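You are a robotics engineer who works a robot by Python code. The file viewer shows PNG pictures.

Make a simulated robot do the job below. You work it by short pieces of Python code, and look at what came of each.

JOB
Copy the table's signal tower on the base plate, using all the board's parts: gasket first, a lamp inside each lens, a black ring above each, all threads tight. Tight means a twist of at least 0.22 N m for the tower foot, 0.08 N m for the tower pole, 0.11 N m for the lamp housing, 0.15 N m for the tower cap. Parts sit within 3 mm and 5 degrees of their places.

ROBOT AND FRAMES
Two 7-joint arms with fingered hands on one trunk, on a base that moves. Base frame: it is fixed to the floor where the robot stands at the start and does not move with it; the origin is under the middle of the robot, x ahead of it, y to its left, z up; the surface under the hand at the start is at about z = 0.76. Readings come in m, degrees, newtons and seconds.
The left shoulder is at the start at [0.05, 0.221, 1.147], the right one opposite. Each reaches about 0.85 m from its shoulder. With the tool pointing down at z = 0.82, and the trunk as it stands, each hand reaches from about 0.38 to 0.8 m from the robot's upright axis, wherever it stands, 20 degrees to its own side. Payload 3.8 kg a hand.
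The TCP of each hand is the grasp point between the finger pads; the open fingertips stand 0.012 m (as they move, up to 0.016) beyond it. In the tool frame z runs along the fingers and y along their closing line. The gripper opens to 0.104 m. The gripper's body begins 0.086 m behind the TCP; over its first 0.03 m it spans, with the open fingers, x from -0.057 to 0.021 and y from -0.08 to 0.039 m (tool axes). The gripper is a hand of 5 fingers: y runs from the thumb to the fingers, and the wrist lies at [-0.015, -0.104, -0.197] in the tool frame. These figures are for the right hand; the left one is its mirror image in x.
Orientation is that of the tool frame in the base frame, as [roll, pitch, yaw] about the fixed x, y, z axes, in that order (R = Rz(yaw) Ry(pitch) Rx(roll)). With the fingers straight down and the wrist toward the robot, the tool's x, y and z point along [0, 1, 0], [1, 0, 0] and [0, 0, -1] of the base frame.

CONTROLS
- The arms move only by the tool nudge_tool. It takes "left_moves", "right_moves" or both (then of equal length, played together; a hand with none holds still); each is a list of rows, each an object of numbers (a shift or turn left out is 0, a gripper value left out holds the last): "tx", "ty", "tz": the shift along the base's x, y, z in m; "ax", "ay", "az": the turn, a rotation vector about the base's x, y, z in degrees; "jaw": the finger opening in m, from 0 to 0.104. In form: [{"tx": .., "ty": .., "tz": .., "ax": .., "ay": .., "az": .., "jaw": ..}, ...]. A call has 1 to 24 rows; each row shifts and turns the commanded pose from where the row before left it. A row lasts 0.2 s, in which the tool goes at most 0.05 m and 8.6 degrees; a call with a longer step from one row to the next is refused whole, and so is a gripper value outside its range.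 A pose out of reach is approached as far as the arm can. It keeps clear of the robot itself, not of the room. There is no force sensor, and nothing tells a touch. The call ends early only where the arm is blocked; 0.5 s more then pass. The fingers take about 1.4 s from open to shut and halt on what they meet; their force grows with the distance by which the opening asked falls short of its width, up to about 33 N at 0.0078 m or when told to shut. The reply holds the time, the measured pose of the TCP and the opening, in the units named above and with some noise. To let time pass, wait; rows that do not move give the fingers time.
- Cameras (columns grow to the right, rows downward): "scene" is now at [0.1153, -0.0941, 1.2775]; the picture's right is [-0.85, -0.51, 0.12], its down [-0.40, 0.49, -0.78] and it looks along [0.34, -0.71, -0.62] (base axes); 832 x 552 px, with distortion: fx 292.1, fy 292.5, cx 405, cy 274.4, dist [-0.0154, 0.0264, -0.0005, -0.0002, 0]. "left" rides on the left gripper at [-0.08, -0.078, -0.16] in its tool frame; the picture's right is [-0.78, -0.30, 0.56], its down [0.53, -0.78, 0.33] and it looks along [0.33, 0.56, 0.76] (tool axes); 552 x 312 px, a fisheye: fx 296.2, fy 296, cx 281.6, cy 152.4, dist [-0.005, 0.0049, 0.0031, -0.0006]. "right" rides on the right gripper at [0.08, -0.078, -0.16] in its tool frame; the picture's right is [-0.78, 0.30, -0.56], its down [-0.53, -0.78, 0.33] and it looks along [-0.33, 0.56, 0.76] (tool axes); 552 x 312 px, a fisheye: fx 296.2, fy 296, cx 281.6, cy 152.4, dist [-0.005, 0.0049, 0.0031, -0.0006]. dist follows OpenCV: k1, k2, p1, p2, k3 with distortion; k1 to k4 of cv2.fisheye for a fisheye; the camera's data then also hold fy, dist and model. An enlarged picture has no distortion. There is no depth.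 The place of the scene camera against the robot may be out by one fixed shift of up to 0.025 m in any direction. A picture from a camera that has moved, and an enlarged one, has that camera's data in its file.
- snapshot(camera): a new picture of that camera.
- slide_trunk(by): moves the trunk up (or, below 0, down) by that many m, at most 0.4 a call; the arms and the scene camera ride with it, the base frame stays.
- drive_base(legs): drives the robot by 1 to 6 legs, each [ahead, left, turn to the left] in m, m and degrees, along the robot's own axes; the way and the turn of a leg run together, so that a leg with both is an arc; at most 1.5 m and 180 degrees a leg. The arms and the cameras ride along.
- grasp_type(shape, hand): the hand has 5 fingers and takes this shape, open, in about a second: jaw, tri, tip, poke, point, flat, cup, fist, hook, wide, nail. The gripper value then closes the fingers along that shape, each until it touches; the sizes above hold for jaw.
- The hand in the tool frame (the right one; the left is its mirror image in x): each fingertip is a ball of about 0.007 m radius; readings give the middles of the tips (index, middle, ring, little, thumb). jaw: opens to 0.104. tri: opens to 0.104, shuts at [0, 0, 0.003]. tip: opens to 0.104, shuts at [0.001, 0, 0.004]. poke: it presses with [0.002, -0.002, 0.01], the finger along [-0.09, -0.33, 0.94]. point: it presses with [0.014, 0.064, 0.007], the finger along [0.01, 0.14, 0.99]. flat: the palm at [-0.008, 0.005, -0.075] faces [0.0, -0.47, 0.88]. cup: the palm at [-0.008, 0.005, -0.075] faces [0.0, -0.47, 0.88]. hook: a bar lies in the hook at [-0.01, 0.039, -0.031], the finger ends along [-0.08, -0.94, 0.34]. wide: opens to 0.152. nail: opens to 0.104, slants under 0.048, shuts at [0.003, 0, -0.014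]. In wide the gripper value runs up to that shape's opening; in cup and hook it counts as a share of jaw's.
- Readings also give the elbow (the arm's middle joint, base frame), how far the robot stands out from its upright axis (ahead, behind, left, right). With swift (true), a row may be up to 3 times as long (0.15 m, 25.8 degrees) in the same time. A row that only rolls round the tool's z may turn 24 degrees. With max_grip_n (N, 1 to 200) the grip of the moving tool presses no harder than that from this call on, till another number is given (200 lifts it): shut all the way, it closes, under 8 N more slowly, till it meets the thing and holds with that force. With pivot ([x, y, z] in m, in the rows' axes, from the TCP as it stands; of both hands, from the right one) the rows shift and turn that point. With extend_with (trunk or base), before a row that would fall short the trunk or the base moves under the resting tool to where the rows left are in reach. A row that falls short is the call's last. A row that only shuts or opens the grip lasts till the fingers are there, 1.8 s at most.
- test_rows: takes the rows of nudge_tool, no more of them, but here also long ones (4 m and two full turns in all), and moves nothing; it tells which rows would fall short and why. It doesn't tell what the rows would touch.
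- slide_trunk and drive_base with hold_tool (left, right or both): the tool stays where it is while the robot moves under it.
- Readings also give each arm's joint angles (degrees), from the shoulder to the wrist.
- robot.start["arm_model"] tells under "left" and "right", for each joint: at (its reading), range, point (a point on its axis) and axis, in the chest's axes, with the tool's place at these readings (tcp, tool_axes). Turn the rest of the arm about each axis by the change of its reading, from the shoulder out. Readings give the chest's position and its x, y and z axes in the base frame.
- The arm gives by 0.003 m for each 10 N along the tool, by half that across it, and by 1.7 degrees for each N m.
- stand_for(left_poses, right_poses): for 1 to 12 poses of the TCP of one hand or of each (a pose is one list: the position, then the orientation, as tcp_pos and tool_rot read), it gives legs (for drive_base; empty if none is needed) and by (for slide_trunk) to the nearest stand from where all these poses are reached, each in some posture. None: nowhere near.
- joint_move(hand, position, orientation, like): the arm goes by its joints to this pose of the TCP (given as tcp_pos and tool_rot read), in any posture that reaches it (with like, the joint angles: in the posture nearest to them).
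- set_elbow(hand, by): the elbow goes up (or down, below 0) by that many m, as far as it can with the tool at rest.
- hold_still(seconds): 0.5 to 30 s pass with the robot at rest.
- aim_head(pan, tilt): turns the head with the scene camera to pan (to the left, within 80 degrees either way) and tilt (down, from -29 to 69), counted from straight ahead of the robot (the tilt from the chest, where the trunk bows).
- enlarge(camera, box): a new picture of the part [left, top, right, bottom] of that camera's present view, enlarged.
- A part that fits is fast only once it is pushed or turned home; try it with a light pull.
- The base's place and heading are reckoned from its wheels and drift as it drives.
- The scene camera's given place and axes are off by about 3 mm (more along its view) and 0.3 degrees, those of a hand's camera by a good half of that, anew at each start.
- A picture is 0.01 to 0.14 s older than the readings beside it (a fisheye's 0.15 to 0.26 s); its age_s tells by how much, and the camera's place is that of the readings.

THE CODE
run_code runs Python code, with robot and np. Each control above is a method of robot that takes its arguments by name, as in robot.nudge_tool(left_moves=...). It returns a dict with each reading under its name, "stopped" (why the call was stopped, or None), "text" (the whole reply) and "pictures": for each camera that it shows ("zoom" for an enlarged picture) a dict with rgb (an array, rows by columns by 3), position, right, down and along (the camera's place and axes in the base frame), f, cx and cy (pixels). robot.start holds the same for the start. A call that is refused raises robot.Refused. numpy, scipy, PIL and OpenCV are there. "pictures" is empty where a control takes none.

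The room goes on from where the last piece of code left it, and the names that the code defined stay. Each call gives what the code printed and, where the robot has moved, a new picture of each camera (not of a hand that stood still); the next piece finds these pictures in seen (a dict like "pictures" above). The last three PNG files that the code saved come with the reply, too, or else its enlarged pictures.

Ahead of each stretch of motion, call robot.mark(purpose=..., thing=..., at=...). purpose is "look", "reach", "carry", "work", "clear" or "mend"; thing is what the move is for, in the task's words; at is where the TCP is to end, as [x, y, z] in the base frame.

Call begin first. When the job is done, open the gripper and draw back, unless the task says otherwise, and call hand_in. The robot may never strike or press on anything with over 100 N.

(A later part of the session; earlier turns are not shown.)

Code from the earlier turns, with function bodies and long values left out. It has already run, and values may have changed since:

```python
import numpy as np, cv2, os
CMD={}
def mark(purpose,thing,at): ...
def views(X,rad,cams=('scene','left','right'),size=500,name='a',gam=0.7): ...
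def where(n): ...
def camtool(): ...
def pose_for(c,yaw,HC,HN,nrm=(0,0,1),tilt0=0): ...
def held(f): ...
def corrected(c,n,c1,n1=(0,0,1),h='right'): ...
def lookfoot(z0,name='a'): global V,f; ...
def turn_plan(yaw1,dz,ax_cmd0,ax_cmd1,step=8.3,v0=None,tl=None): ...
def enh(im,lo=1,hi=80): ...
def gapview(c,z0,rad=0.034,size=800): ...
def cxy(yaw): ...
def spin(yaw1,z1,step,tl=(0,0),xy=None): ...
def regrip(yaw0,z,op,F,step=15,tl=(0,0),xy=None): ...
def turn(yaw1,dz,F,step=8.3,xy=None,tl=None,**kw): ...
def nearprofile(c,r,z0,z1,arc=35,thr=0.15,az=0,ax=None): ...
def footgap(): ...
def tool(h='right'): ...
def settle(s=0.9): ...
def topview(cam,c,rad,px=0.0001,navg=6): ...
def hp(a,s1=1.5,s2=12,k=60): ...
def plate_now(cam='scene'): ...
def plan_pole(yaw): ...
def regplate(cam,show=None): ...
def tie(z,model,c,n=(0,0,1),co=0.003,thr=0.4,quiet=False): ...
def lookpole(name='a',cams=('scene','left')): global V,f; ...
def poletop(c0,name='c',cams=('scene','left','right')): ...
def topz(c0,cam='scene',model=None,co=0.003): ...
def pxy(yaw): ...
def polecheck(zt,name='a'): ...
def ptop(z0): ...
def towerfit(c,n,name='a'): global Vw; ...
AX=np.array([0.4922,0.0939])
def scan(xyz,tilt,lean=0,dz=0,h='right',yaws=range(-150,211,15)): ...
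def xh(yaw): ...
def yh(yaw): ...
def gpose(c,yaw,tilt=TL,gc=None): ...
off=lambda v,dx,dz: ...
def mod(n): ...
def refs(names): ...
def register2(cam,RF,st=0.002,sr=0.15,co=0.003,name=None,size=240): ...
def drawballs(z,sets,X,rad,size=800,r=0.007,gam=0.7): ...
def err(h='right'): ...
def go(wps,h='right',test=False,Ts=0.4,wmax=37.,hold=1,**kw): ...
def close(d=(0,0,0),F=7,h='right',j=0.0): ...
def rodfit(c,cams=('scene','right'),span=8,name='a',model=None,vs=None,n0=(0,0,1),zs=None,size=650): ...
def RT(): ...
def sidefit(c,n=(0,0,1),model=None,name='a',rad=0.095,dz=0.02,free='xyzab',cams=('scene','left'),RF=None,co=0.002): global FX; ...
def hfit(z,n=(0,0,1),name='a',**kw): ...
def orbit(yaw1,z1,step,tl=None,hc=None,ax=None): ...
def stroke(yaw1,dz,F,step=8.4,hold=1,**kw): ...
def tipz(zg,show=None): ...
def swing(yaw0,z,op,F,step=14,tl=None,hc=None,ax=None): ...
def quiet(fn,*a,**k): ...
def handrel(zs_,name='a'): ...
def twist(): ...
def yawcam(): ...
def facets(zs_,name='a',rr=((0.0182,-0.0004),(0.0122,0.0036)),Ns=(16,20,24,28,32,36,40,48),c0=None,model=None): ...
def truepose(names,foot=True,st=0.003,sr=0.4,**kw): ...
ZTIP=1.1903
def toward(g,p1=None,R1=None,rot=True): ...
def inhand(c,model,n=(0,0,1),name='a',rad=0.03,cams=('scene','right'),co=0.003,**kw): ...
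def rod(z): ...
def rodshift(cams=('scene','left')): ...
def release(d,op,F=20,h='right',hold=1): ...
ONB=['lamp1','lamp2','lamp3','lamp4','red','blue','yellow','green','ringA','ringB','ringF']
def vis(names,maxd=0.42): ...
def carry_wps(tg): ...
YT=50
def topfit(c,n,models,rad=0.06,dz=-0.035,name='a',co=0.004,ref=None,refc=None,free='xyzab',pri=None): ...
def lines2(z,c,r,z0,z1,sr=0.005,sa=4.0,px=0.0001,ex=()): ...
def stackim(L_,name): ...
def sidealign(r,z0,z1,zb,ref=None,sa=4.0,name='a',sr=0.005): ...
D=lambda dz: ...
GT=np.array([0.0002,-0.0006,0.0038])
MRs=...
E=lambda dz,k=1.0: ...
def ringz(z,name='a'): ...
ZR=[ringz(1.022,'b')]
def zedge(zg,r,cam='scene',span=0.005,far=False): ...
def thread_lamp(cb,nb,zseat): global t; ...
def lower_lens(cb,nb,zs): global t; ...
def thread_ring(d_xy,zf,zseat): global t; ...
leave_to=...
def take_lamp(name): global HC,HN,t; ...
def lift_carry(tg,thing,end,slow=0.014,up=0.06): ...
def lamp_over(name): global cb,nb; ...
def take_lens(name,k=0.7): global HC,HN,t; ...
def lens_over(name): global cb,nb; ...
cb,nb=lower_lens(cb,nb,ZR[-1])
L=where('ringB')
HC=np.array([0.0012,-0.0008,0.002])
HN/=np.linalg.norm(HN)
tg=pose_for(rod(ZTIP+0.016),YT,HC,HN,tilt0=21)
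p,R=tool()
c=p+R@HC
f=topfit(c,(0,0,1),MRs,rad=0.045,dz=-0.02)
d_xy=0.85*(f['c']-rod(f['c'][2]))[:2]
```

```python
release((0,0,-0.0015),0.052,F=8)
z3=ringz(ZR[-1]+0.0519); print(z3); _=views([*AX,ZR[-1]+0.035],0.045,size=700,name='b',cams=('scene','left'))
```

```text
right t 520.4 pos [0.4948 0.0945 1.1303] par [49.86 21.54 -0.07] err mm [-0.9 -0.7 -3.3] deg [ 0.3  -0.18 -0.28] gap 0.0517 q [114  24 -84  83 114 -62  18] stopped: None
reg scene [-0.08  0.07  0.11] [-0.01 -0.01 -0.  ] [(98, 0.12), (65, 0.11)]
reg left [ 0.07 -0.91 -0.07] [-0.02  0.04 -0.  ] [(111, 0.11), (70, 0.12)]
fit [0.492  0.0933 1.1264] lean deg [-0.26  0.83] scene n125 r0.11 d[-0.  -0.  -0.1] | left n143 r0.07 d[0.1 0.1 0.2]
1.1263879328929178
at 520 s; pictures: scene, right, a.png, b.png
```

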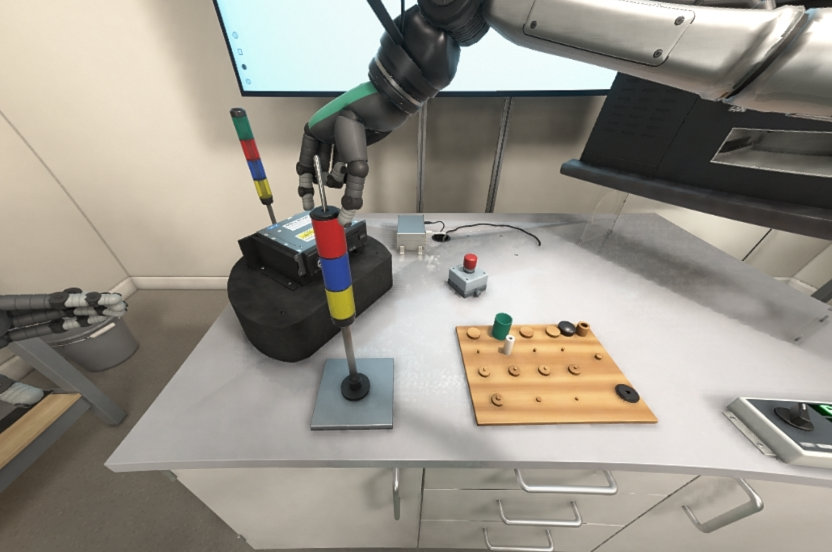

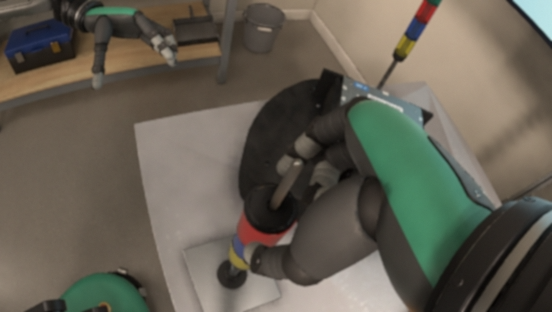

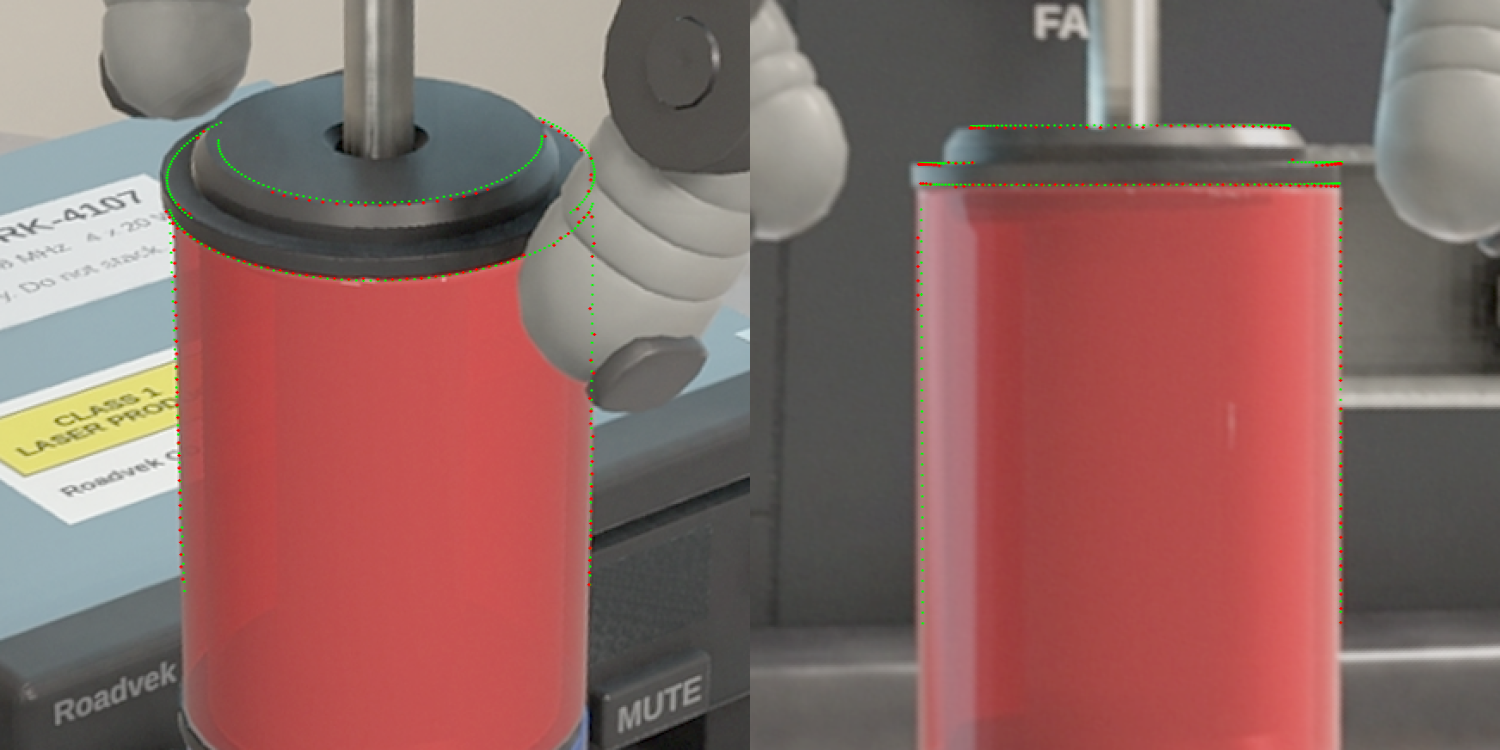

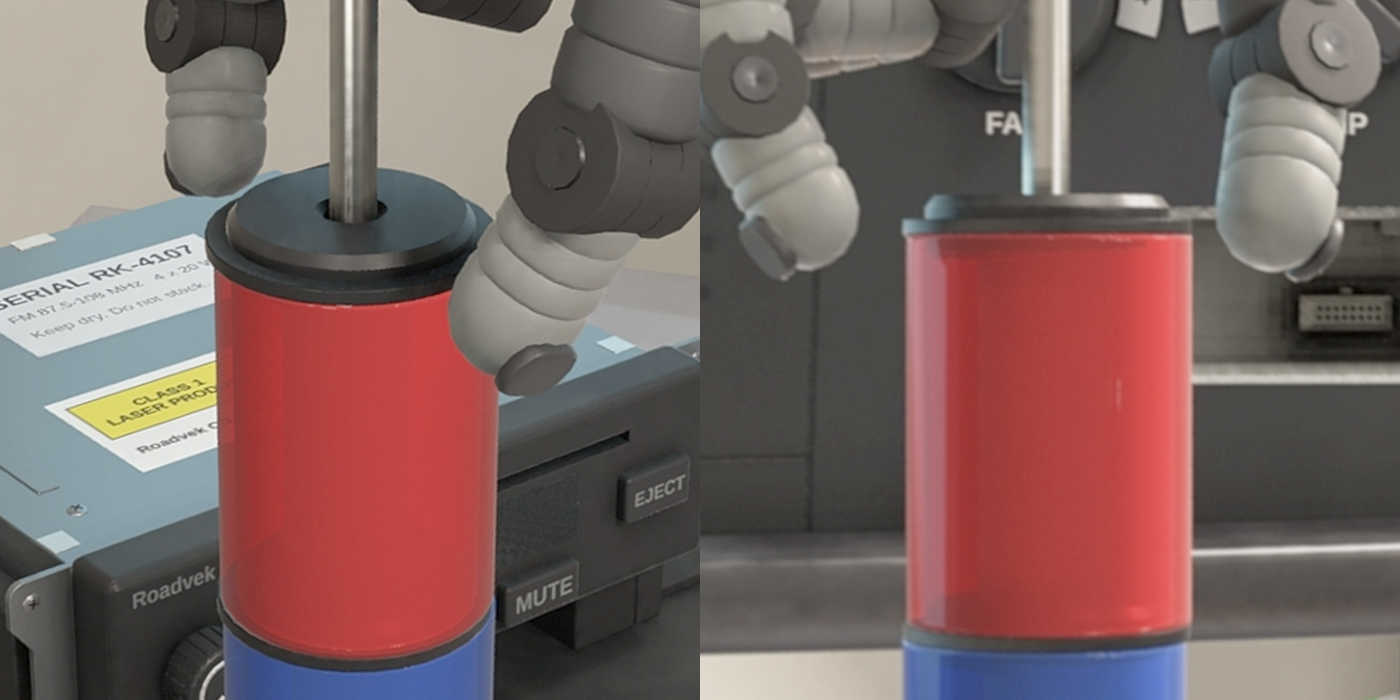

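```python
ZR.append(z3)
L=where('lamp2'); gL=gpose([*L[:2],L[2]-0.008],-50,21,GT)
v=CMD['right'][:6].copy(); tt=gL-np.r_[-0.0025,0,-0.005,0,0,0]; w0=off(v,-0.05,0.004)
go([(w0,0.5,None),(np.r_[w0[0]*0.7+tt[0]*0.3,w0[1]*0.7+tt[1]*0.3,w0[2]*0.75+(tt[2]+0.07)*0.25,w0[3:]*0.75+tt[3:]*0.25],1,None),(tt+[0,0.004,0.07,0,0,0],1,0.03),(tt+[0,0,0.0,0,0,0],0.4,None)],test=True)
```

```text
23 rows: every row is in reach
right fingertips at the last pose, as now bent (base frame): [[0.549, -0.909, 0.807], [0.504, -0.907, 0.851], [0.49, -0.919, 0.853], [0.482, -0.929, 0.855], [0.496, -0.868, 0.807]]
at 520 s; pictures: scene
```

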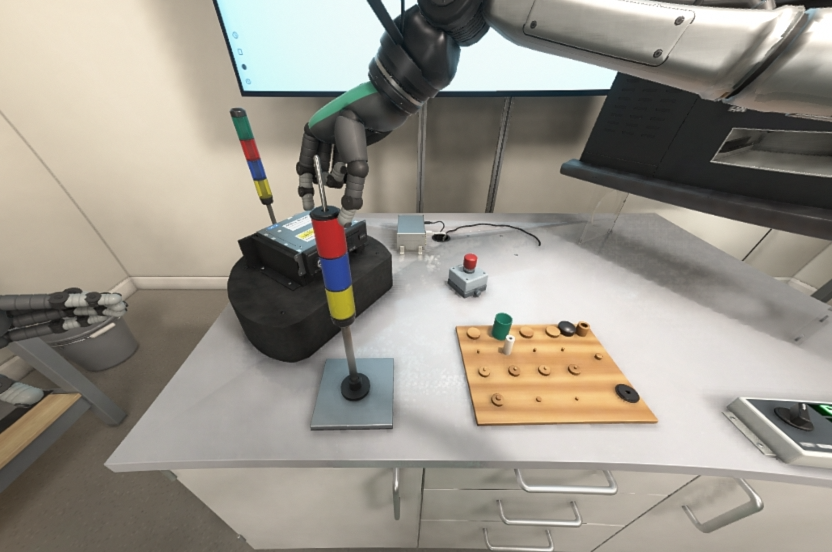

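```python
leave_to(gL,0.03,'lamp','black ring')
print(vis(ONB)); a=truepose(vis(ONB),foot=False); _=views(L+[0,0,0.01],0.05,size=650,name='b',cams=('scene','right'))
```

```text
right t 524.9 pos [ 0.5766 -0.2177  0.8446] par [-50.15  20.91  -0.04] err mm [-3.4 -2.3 -4.3] deg [-0.09  0.04 -0.17] gap 0.0305 q [ 100   52 -113  108   40  -69  131] stopped: None
['lamp2', 'green']
reg right [0.89 1.07 0.41] [ 0.23 -0.05  0.19] [(58, 0.02), (112, 0.04)]
true [ 0.5774 -0.2166  0.845 ] -CMD mm [-2.54 -1.23 -3.91] deg [ 0.139 -0.009  0.021]
at 525 s; pictures: scene, right, b.png
```

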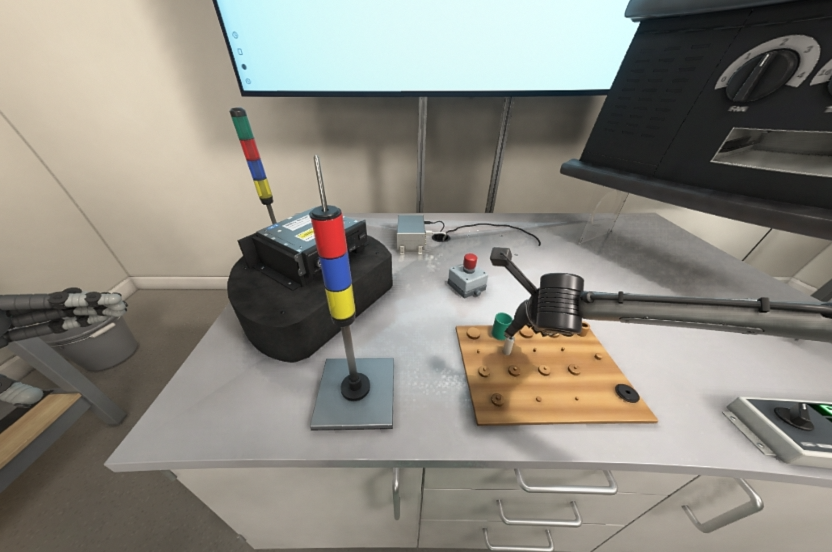

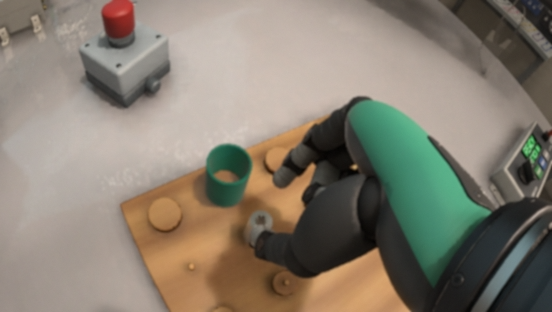

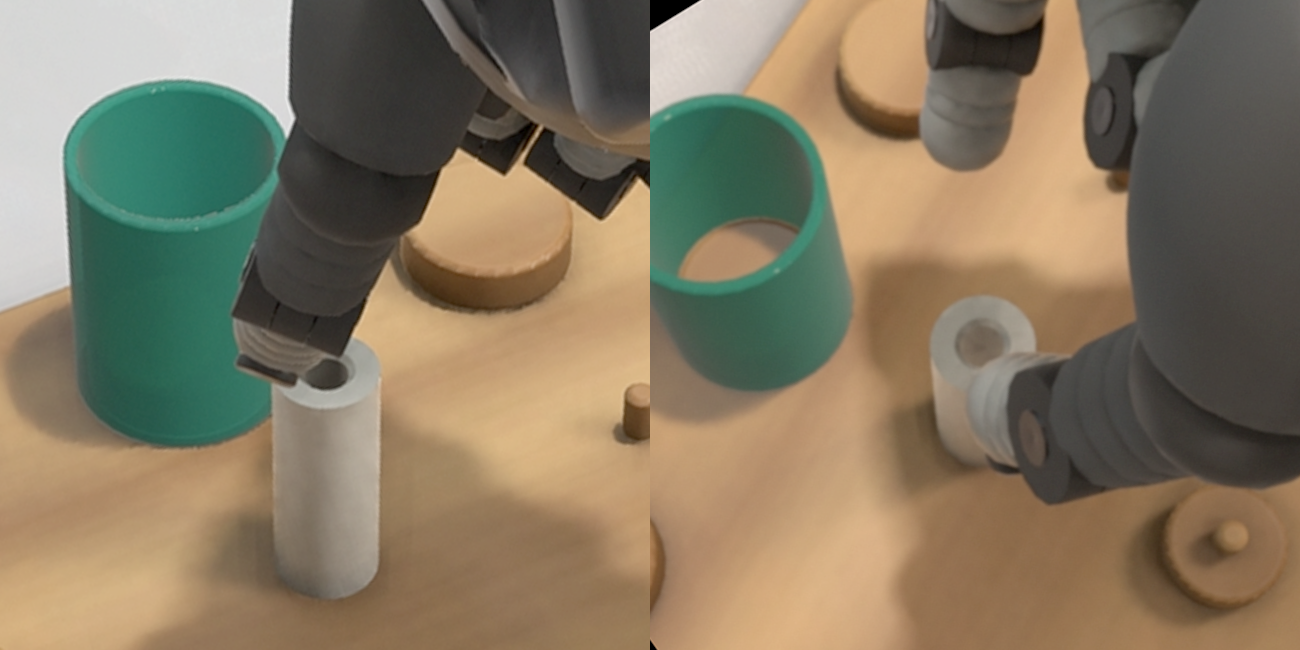

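```python
ok=take_lamp('lamp2'); print(ok,HC,HN)
tg=pose_for(rod(ZTIP+0.0432+0.012),YT,HC,HN,tilt0=21); v=CMD['right'][:6].copy(); tg2=tg-np.r_[-0.0025,-0.0003,-0.0052,0,0,0]
w0=v+[0,0,0.014,0,0,0]; w1=v+[0,0,0.06,0,0,0]; w1[4:]=tg2[4:]; w2=np.r_[tg2[0],tg2[1]-0.08,tg2[2]+0.01,tg2[3]-0.12*(tg2[3]-v[3]),tg2[4:]]
go([(w0,0.15,None),(w1,0.6,None),(w1+[0,0.02,0.04,0.08*(tg2[3]-v[3]),0,0],0.9,None),(w2,1,None),(tg2+[0,0,0.006,0,0,0],0.6,None),(tg2,0.15,None)],test=True,Ts=0.45)
```

```text
right t 526.4 pos [ 0.5781 -0.2167  0.8091] par [-50.12  21.1    0.  ] err mm [-1.9 -2.5 -3.8] deg [ 0.16 -0.08 -0.1 ] gap 0.0305 q [  96   50 -113  104   36  -67  134] stopped: None
right t 527.9 pos [ 0.5783 -0.2168  0.8086] par [-50.11  21.09   0.01] err mm [-1.8 -2.6 -4.3] deg [ 0.16 -0.07 -0.09] gap 0.0135 q [  96   50 -113  104   36  -67  134] stopped: None
[[ 0.0008  0.011   0.0038]
 [-0.0092 -0.0041 -0.0511]
 [ 0.     -0.0151  0.0018]] [0.8053 0.8529 0.8069]
fit [ 0.5773 -0.2139  0.8124] lean deg [-0.15  1.  ] scene n67 r0.13 d[-0.1  0.1 -0.2] | right n127 r0.09 d[ 1.5 -1.6  2.2]
in hand [ 3.36 -0.57 -5.24] [ 0.3683 -0.0152 -0.9296]
True [ 0.0034 -0.0006 -0.0052] [ 0.3624 -0.0046 -0.932 ]
24 rows: every row is in reach
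right fingertips at the last pose, as now bent (base frame): [[0.379, -0.594, 1.236], [0.397, -0.622, 1.284], [0.412, -0.632, 1.286], [0.422, -0.639, 1.287], [0.368, -0.619, 1.238]]
at 528 s; pictures: scene, right, c.png
```

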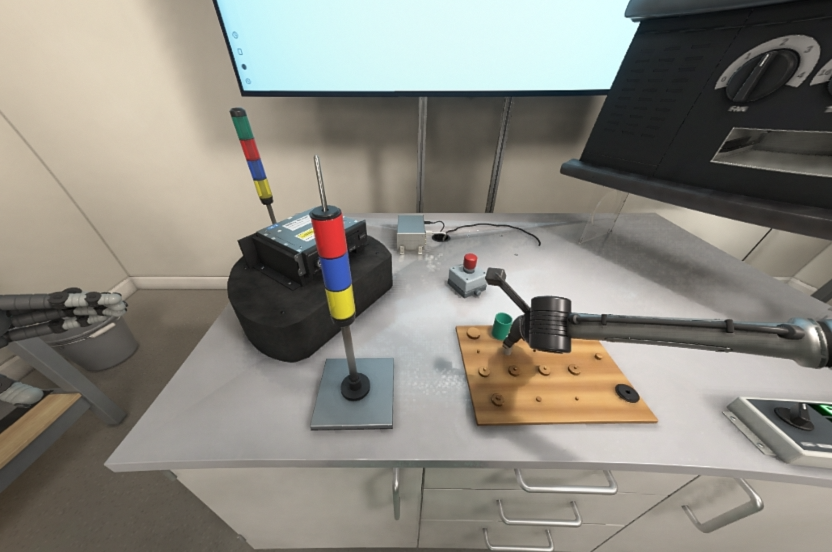

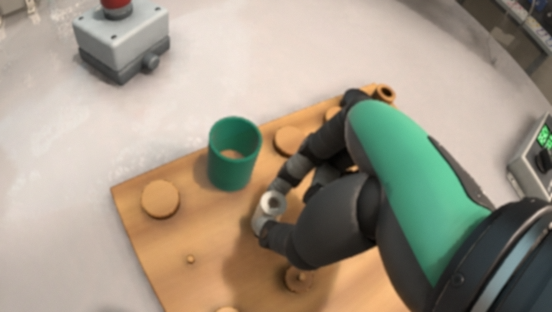

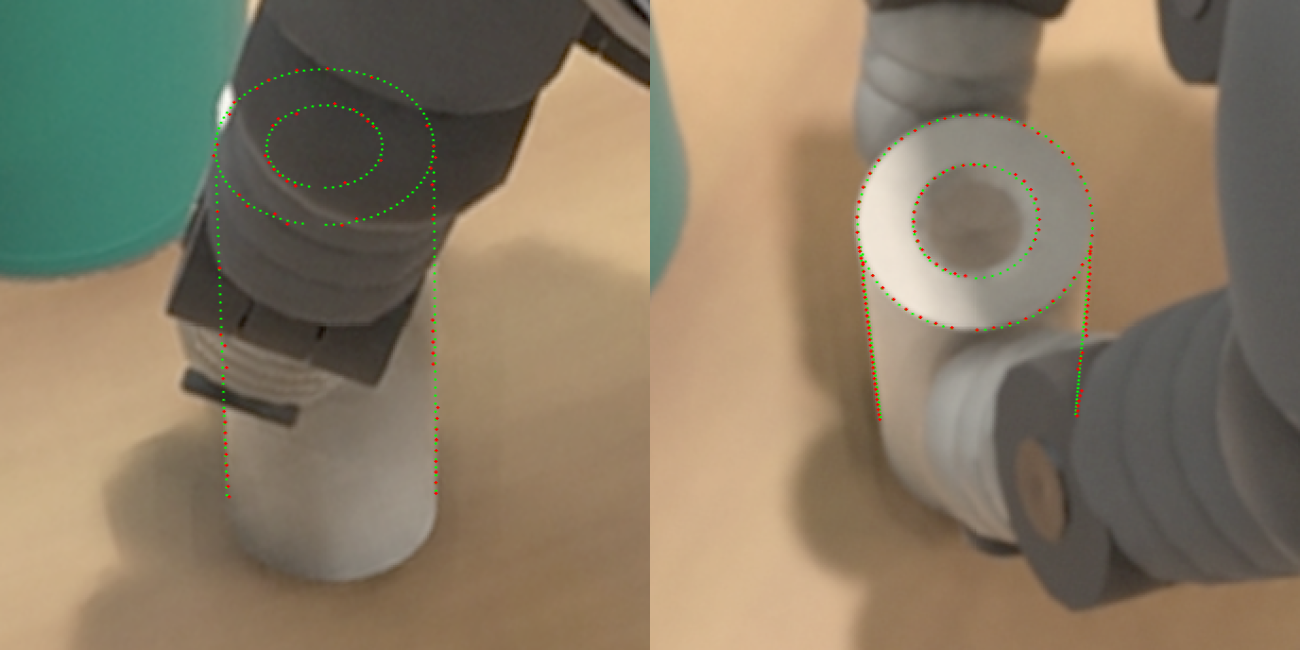

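```python
lamp_over('lamp2'); print(cb,nb)
```

```text
right t 533.6 pos [0.4935 0.0913 1.2401] par [49.96 21.37  0.1 ] err mm [-3.4 -2.5 -4.5] deg [ 0.21 -0.01 -0.11] gap 0.0122 q [120  16 -75  68 116 -77  16] stopped: None
bottom 1.2022188180382187
scene off mm 2.43 lean -1.45 ref 0.05 score 1.56 0.94
left off mm 1.45 lean -2.05 ref 0.35 score 1.25 1.22
offset mm [-0.35 -2.63] lean deg [1.36 1.9 ]
[0.4927 0.0913 1.2022] [0.0237 0.0332 0.9992]
at 534 s; pictures: scene, right, a.png, b.png
```

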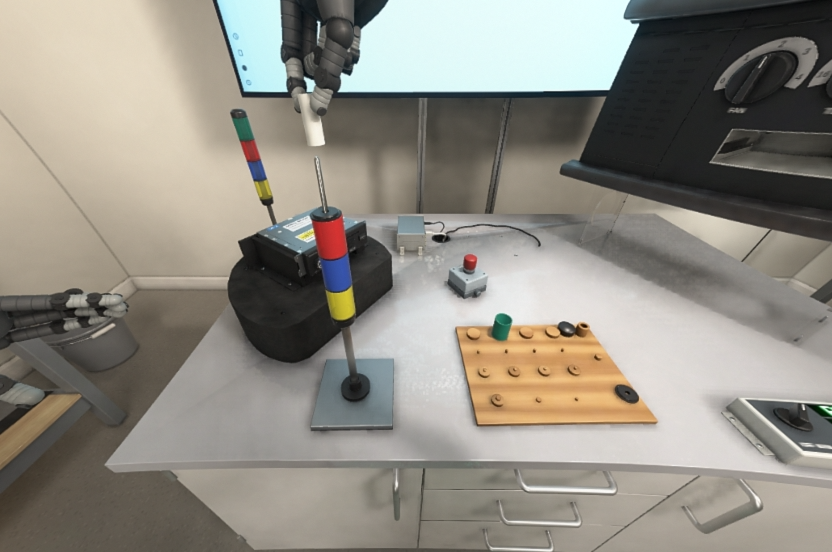

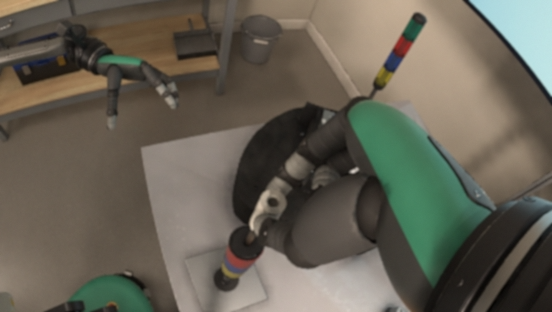

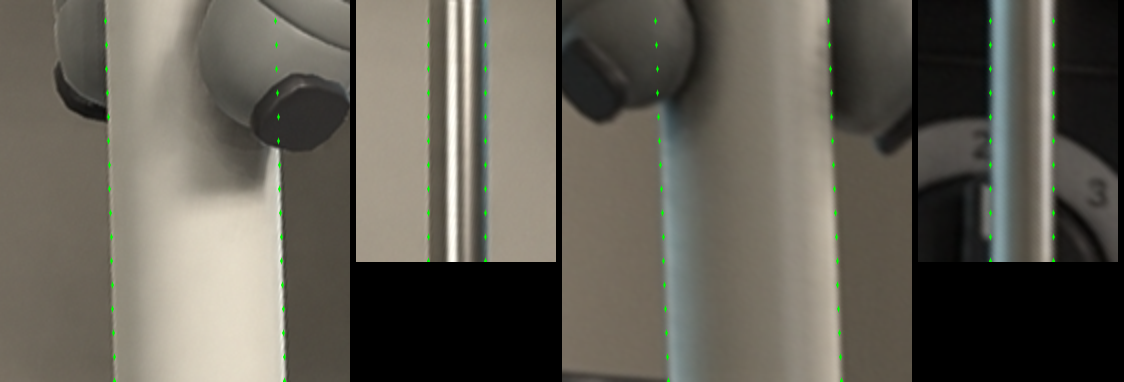

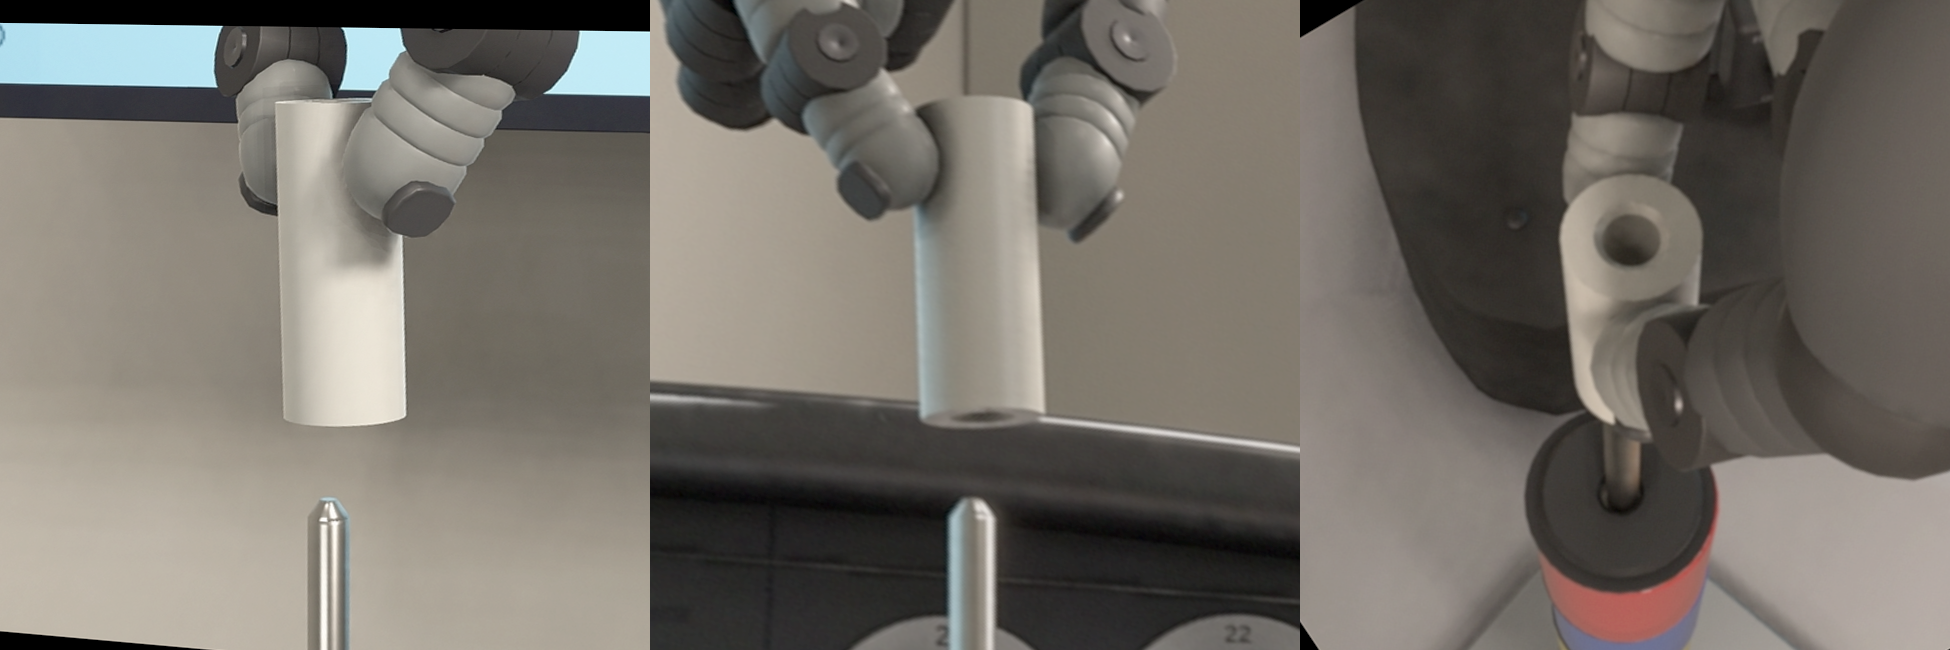

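```python
zb=cb[2]; t=corrected(cb,nb*[.85,.85,1],rod(zb)); go([(D(-0.007),0.06,None)],hold=2)
zb=zedge(zb-0.007,0.0085); print('bottom',zb); cb,nb=sidealign(0.0085,zb+0.002,zb+0.04,zb)
```

```text
right t 535.1 pos [0.495  0.0929 1.2333] par [50.75 21.36 -2.1 ] err mm [-1.5 -2.4 -4.2] deg [ 0.16 -0.17 -0.11] gap 0.0121 q [119  18 -75  71 115 -74  17] stopped: None
bottom 1.1947188180382284
scene off mm -0.17 lean 1.55 ref 0.15 score 1.53 0.95
left off mm -1.19 lean 2.3 ref 0.05 score 1.31 1.24
offset mm [1.09 0.49] lean deg [-1.56 -2.06]
at 535 s; pictures: scene, right, a.png
```

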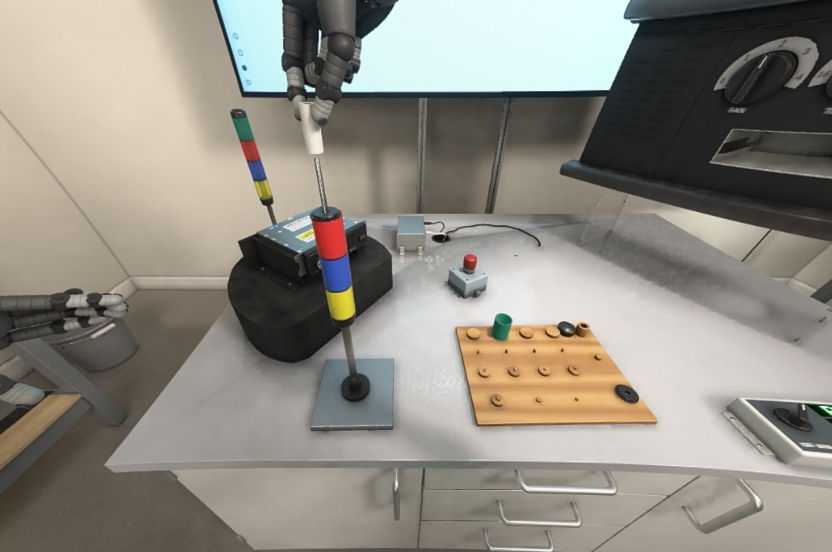

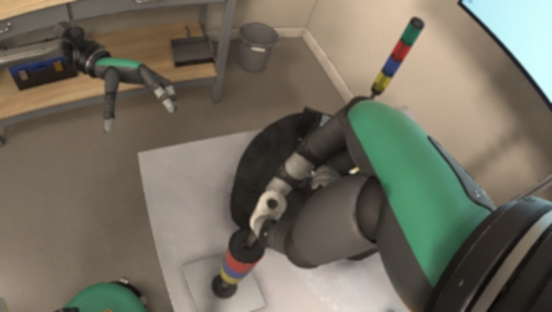

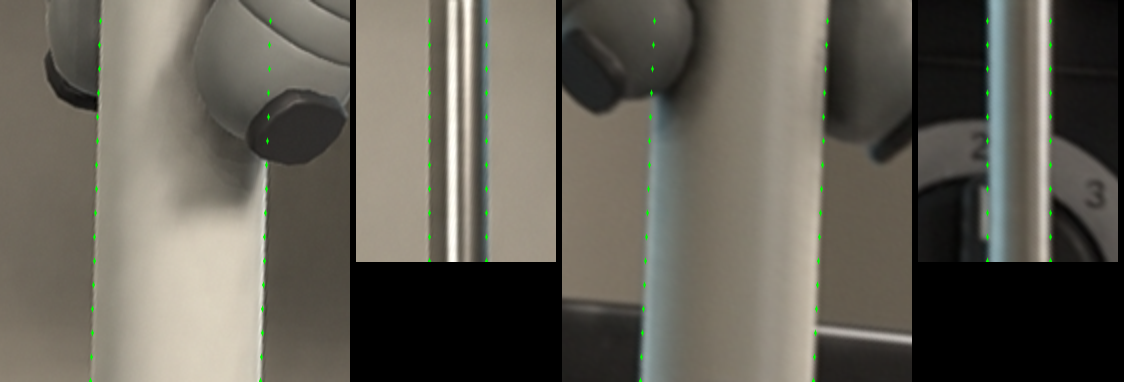

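```python
zb=cb[2]; cp=cb+nb/nb[2]*0.03; t=corrected(cp,nb*[.35,.35,1],rod(cp[2])); d=ZR[-1]+0.0024+0.001-zb; g0=-(zb-ZTIP)
go([(E(g0+0.002),0.04,None),(E(g0-0.012),0.08,None),(E(d+0.012),0.22,None),(E(d),0.1,None)],hold=2)
_=views([*AX,ZR[-1]+0.03],0.045,size=700,name='b',cams=('scene','left')); rodshift()
```

```text
right t 538.6 pos [0.4928 0.0932 1.1673] par [50.44 21.32 -0.97] err mm [-3.7 -3.1 -5.4] deg [ 0.05 -0.08 -0.01] gap 0.0132 q [114  22 -78  80 112 -68  18] stopped: None
rod top aside mm {'scene': -0.04, 'left': 0.46}
at 539 s; pictures: scene, right, b.png
```

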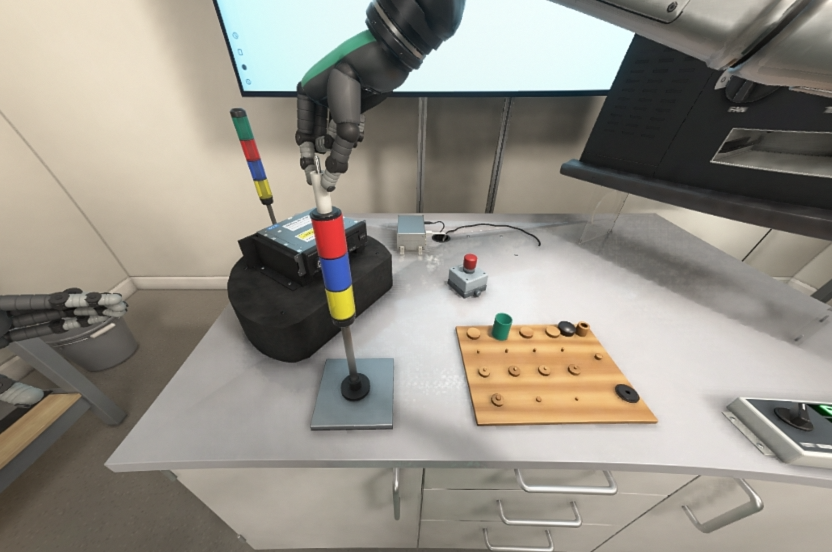

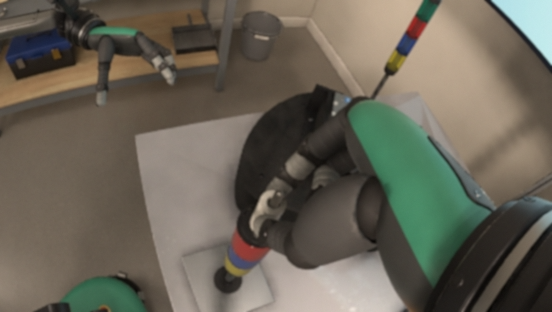

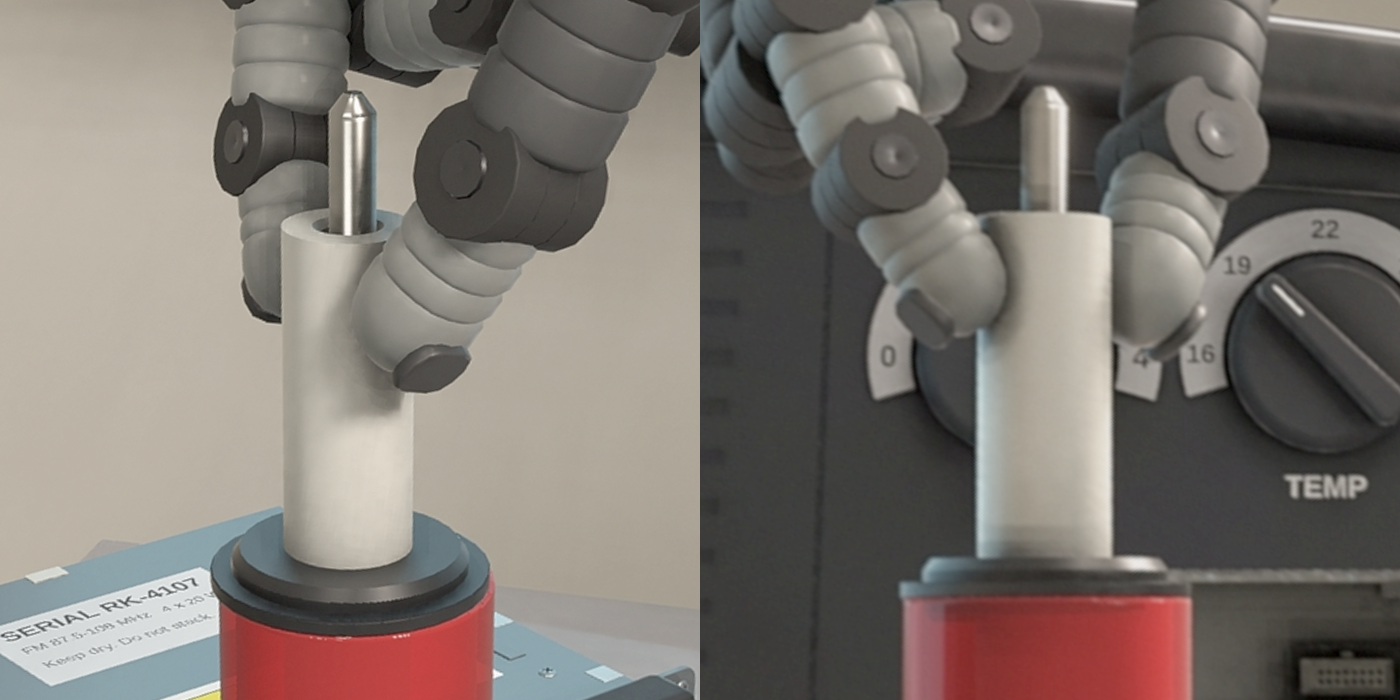

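```python
mark('clear','lamp',off(CMD['right'][:6],-0.05,0.004)[:3]); release((0,0,0),0.032,F=8,hold=0)
L=where('green'); gL=gpose([*L[:2],L[2]-0.009],8,21,GT); leave_to(gL,0.05,'green lens','lamp')
print(vis(ONB)); a=truepose(vis(ONB),foot=False); _=views(L+[0,0,0.01],0.05,size=650,name='b',cams=('scene','right'))
```

```text
right t 540.2 pos [0.4927 0.0933 1.1671] par [50.45 21.33 -0.96] err mm [-3.8 -3.  -5.5] deg [ 0.05 -0.07 -0.  ] gap 0.0332 q [114  22 -78  80 112 -68  18] stopped: None
right t 544.1 pos [ 0.6277 -0.2154  0.8503] par [ 8.19 20.89 -0.03] err mm [-4.1 -1.  -3.6] deg [-0.1  -0.04  0.19] gap 0.0493 q [ 88  54 -95  81  92 -35  23] stopped: None
['green']
reg right [-0.1  -1.34 -0.87] [-0.04 -0.05 -0.  ] [(107, 0.04)]
true [ 0.6276 -0.2168  0.8494] -CMD mm [-4.24 -2.29 -4.48] deg [-0.139 -0.094  0.185]
at 544 s; pictures: scene, right, b.png
```

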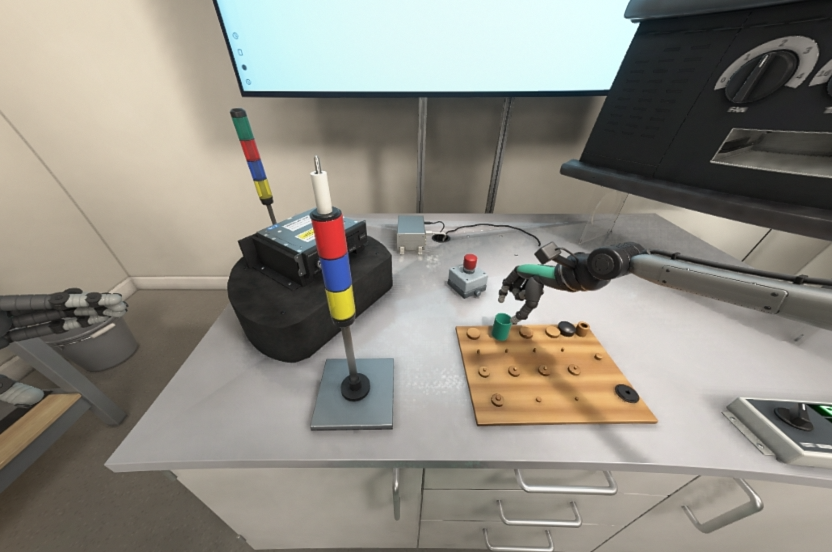

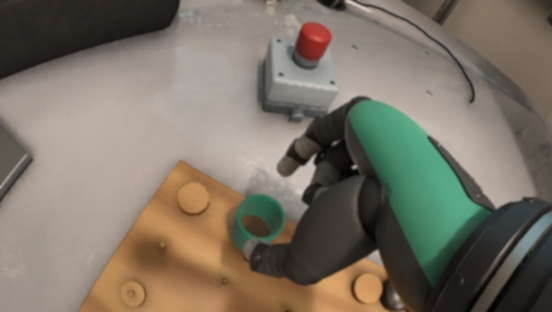

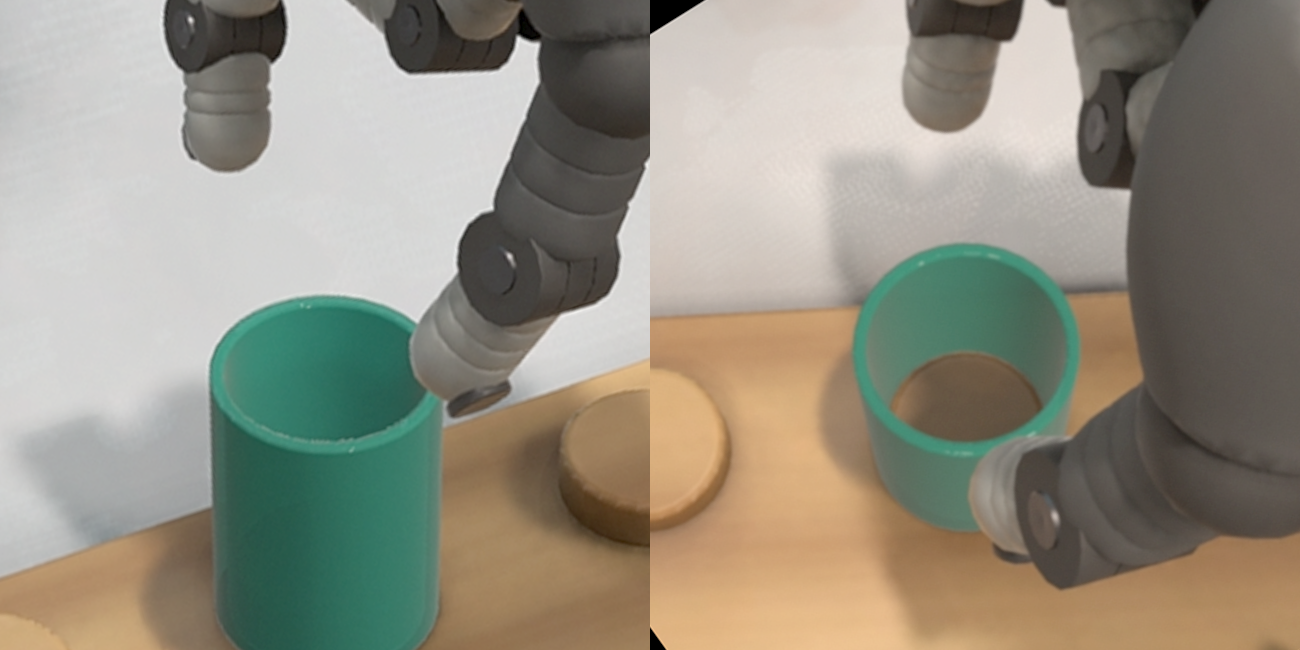

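```python
ok=take_lens('green'); print(ok,HC,HN)
```

```text
right t 545.6 pos [ 0.6315 -0.2145  0.8135] par [ 7.76 20.76  0.05] err mm [-1.5 -1.6 -4.8] deg [-0.34 -0.05 -0.1 ] gap 0.0493 q [ 84  51 -95  77  92 -31  22] stopped: None
right t 546.9 pos [ 0.6317 -0.2148  0.8135] par [ 7.73 20.72  0.03] err mm [-1.3 -1.9 -4.8] deg [-0.38 -0.07 -0.13] gap 0.0319 q [ 84  51 -95  77  92 -31  22] stopped: None
[[ 0.0007  0.0219  0.0047]
 [-0.008  -0.0039 -0.0497]
 [ 0.0003 -0.024   0.0025]] [0.8094 0.8572 0.8113]
fit [ 0.6278 -0.2125  0.8214] lean deg [0.4  0.72] scene n135 r0.08 d[-0.1  0.1 -0.1] | right n150 r0.08 d[ 1.  -1.3  1.3]
in hand [ 4.49 -2.71 -8.13] [ 0.3646  0.008  -0.9311]
True [ 0.0045 -0.0027 -0.0081] [ 0.3646  0.008  -0.9311]
at 547 s; pictures: scene, right, c.png
```

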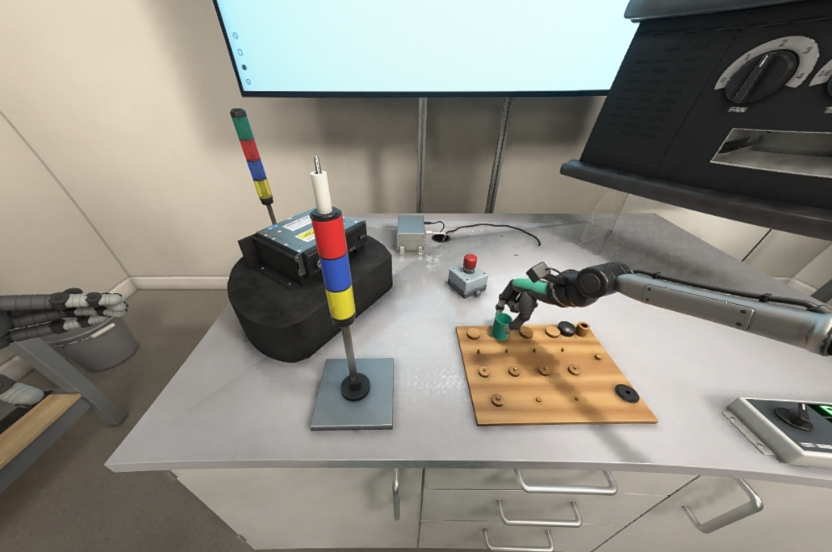

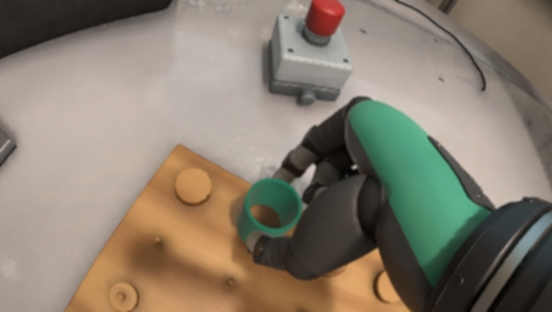

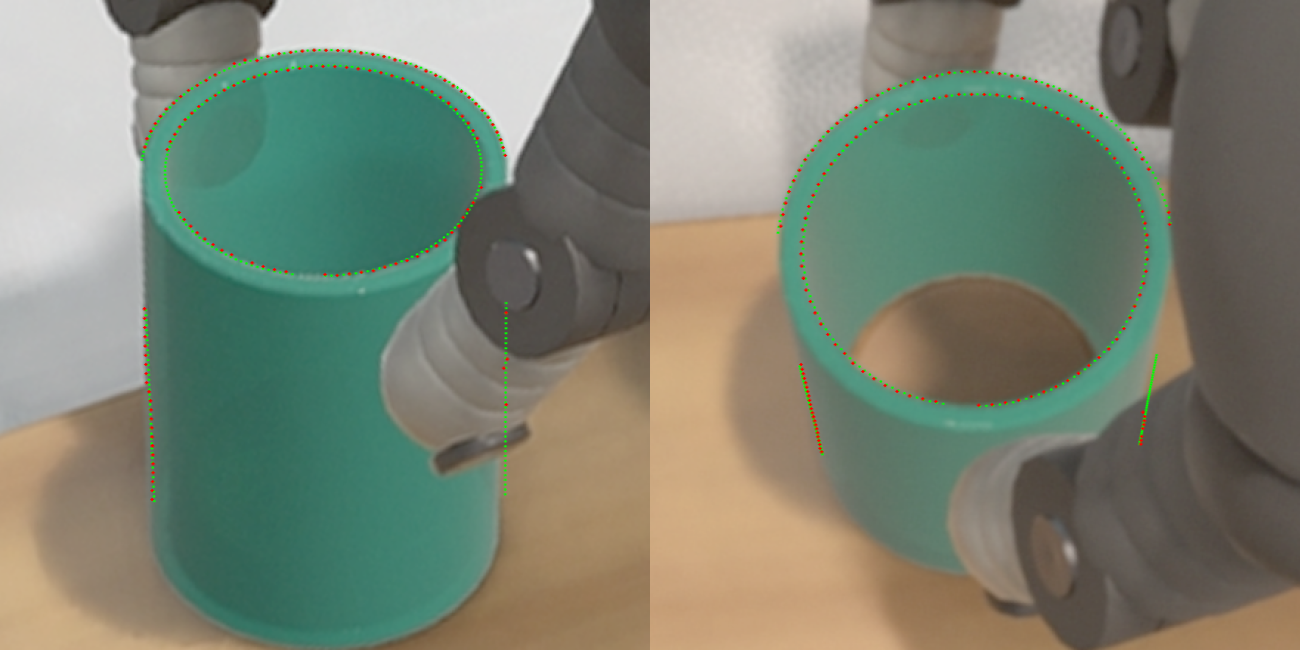

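```python
HC[1]=-0.0012; lens_over('green'); print(cb,nb)
```

```text
right t 551.9 pos [0.4941 0.0921 1.2426] par [49.76 21.54 -0.51] err mm [-3.3 -2.2 -5.4] deg [ 0.12  0.11 -0.24] gap 0.0303 q [120  16 -74  68 115 -76  17] stopped: None
bottom 1.1996510717035873
scene off mm 2.16 lean 0.5 ref 0.05 score 1.81 0.61
left off mm -0.57 lean 0.95 ref 0.05 score 1.11 0.75
offset mm [ 1.5  -1.82] lean deg [-0.71 -0.72]
[0.4946 0.0921 1.1997] [-0.0123 -0.0126  0.9998]
at 552 s; pictures: scene, right, a.png, b.png
```

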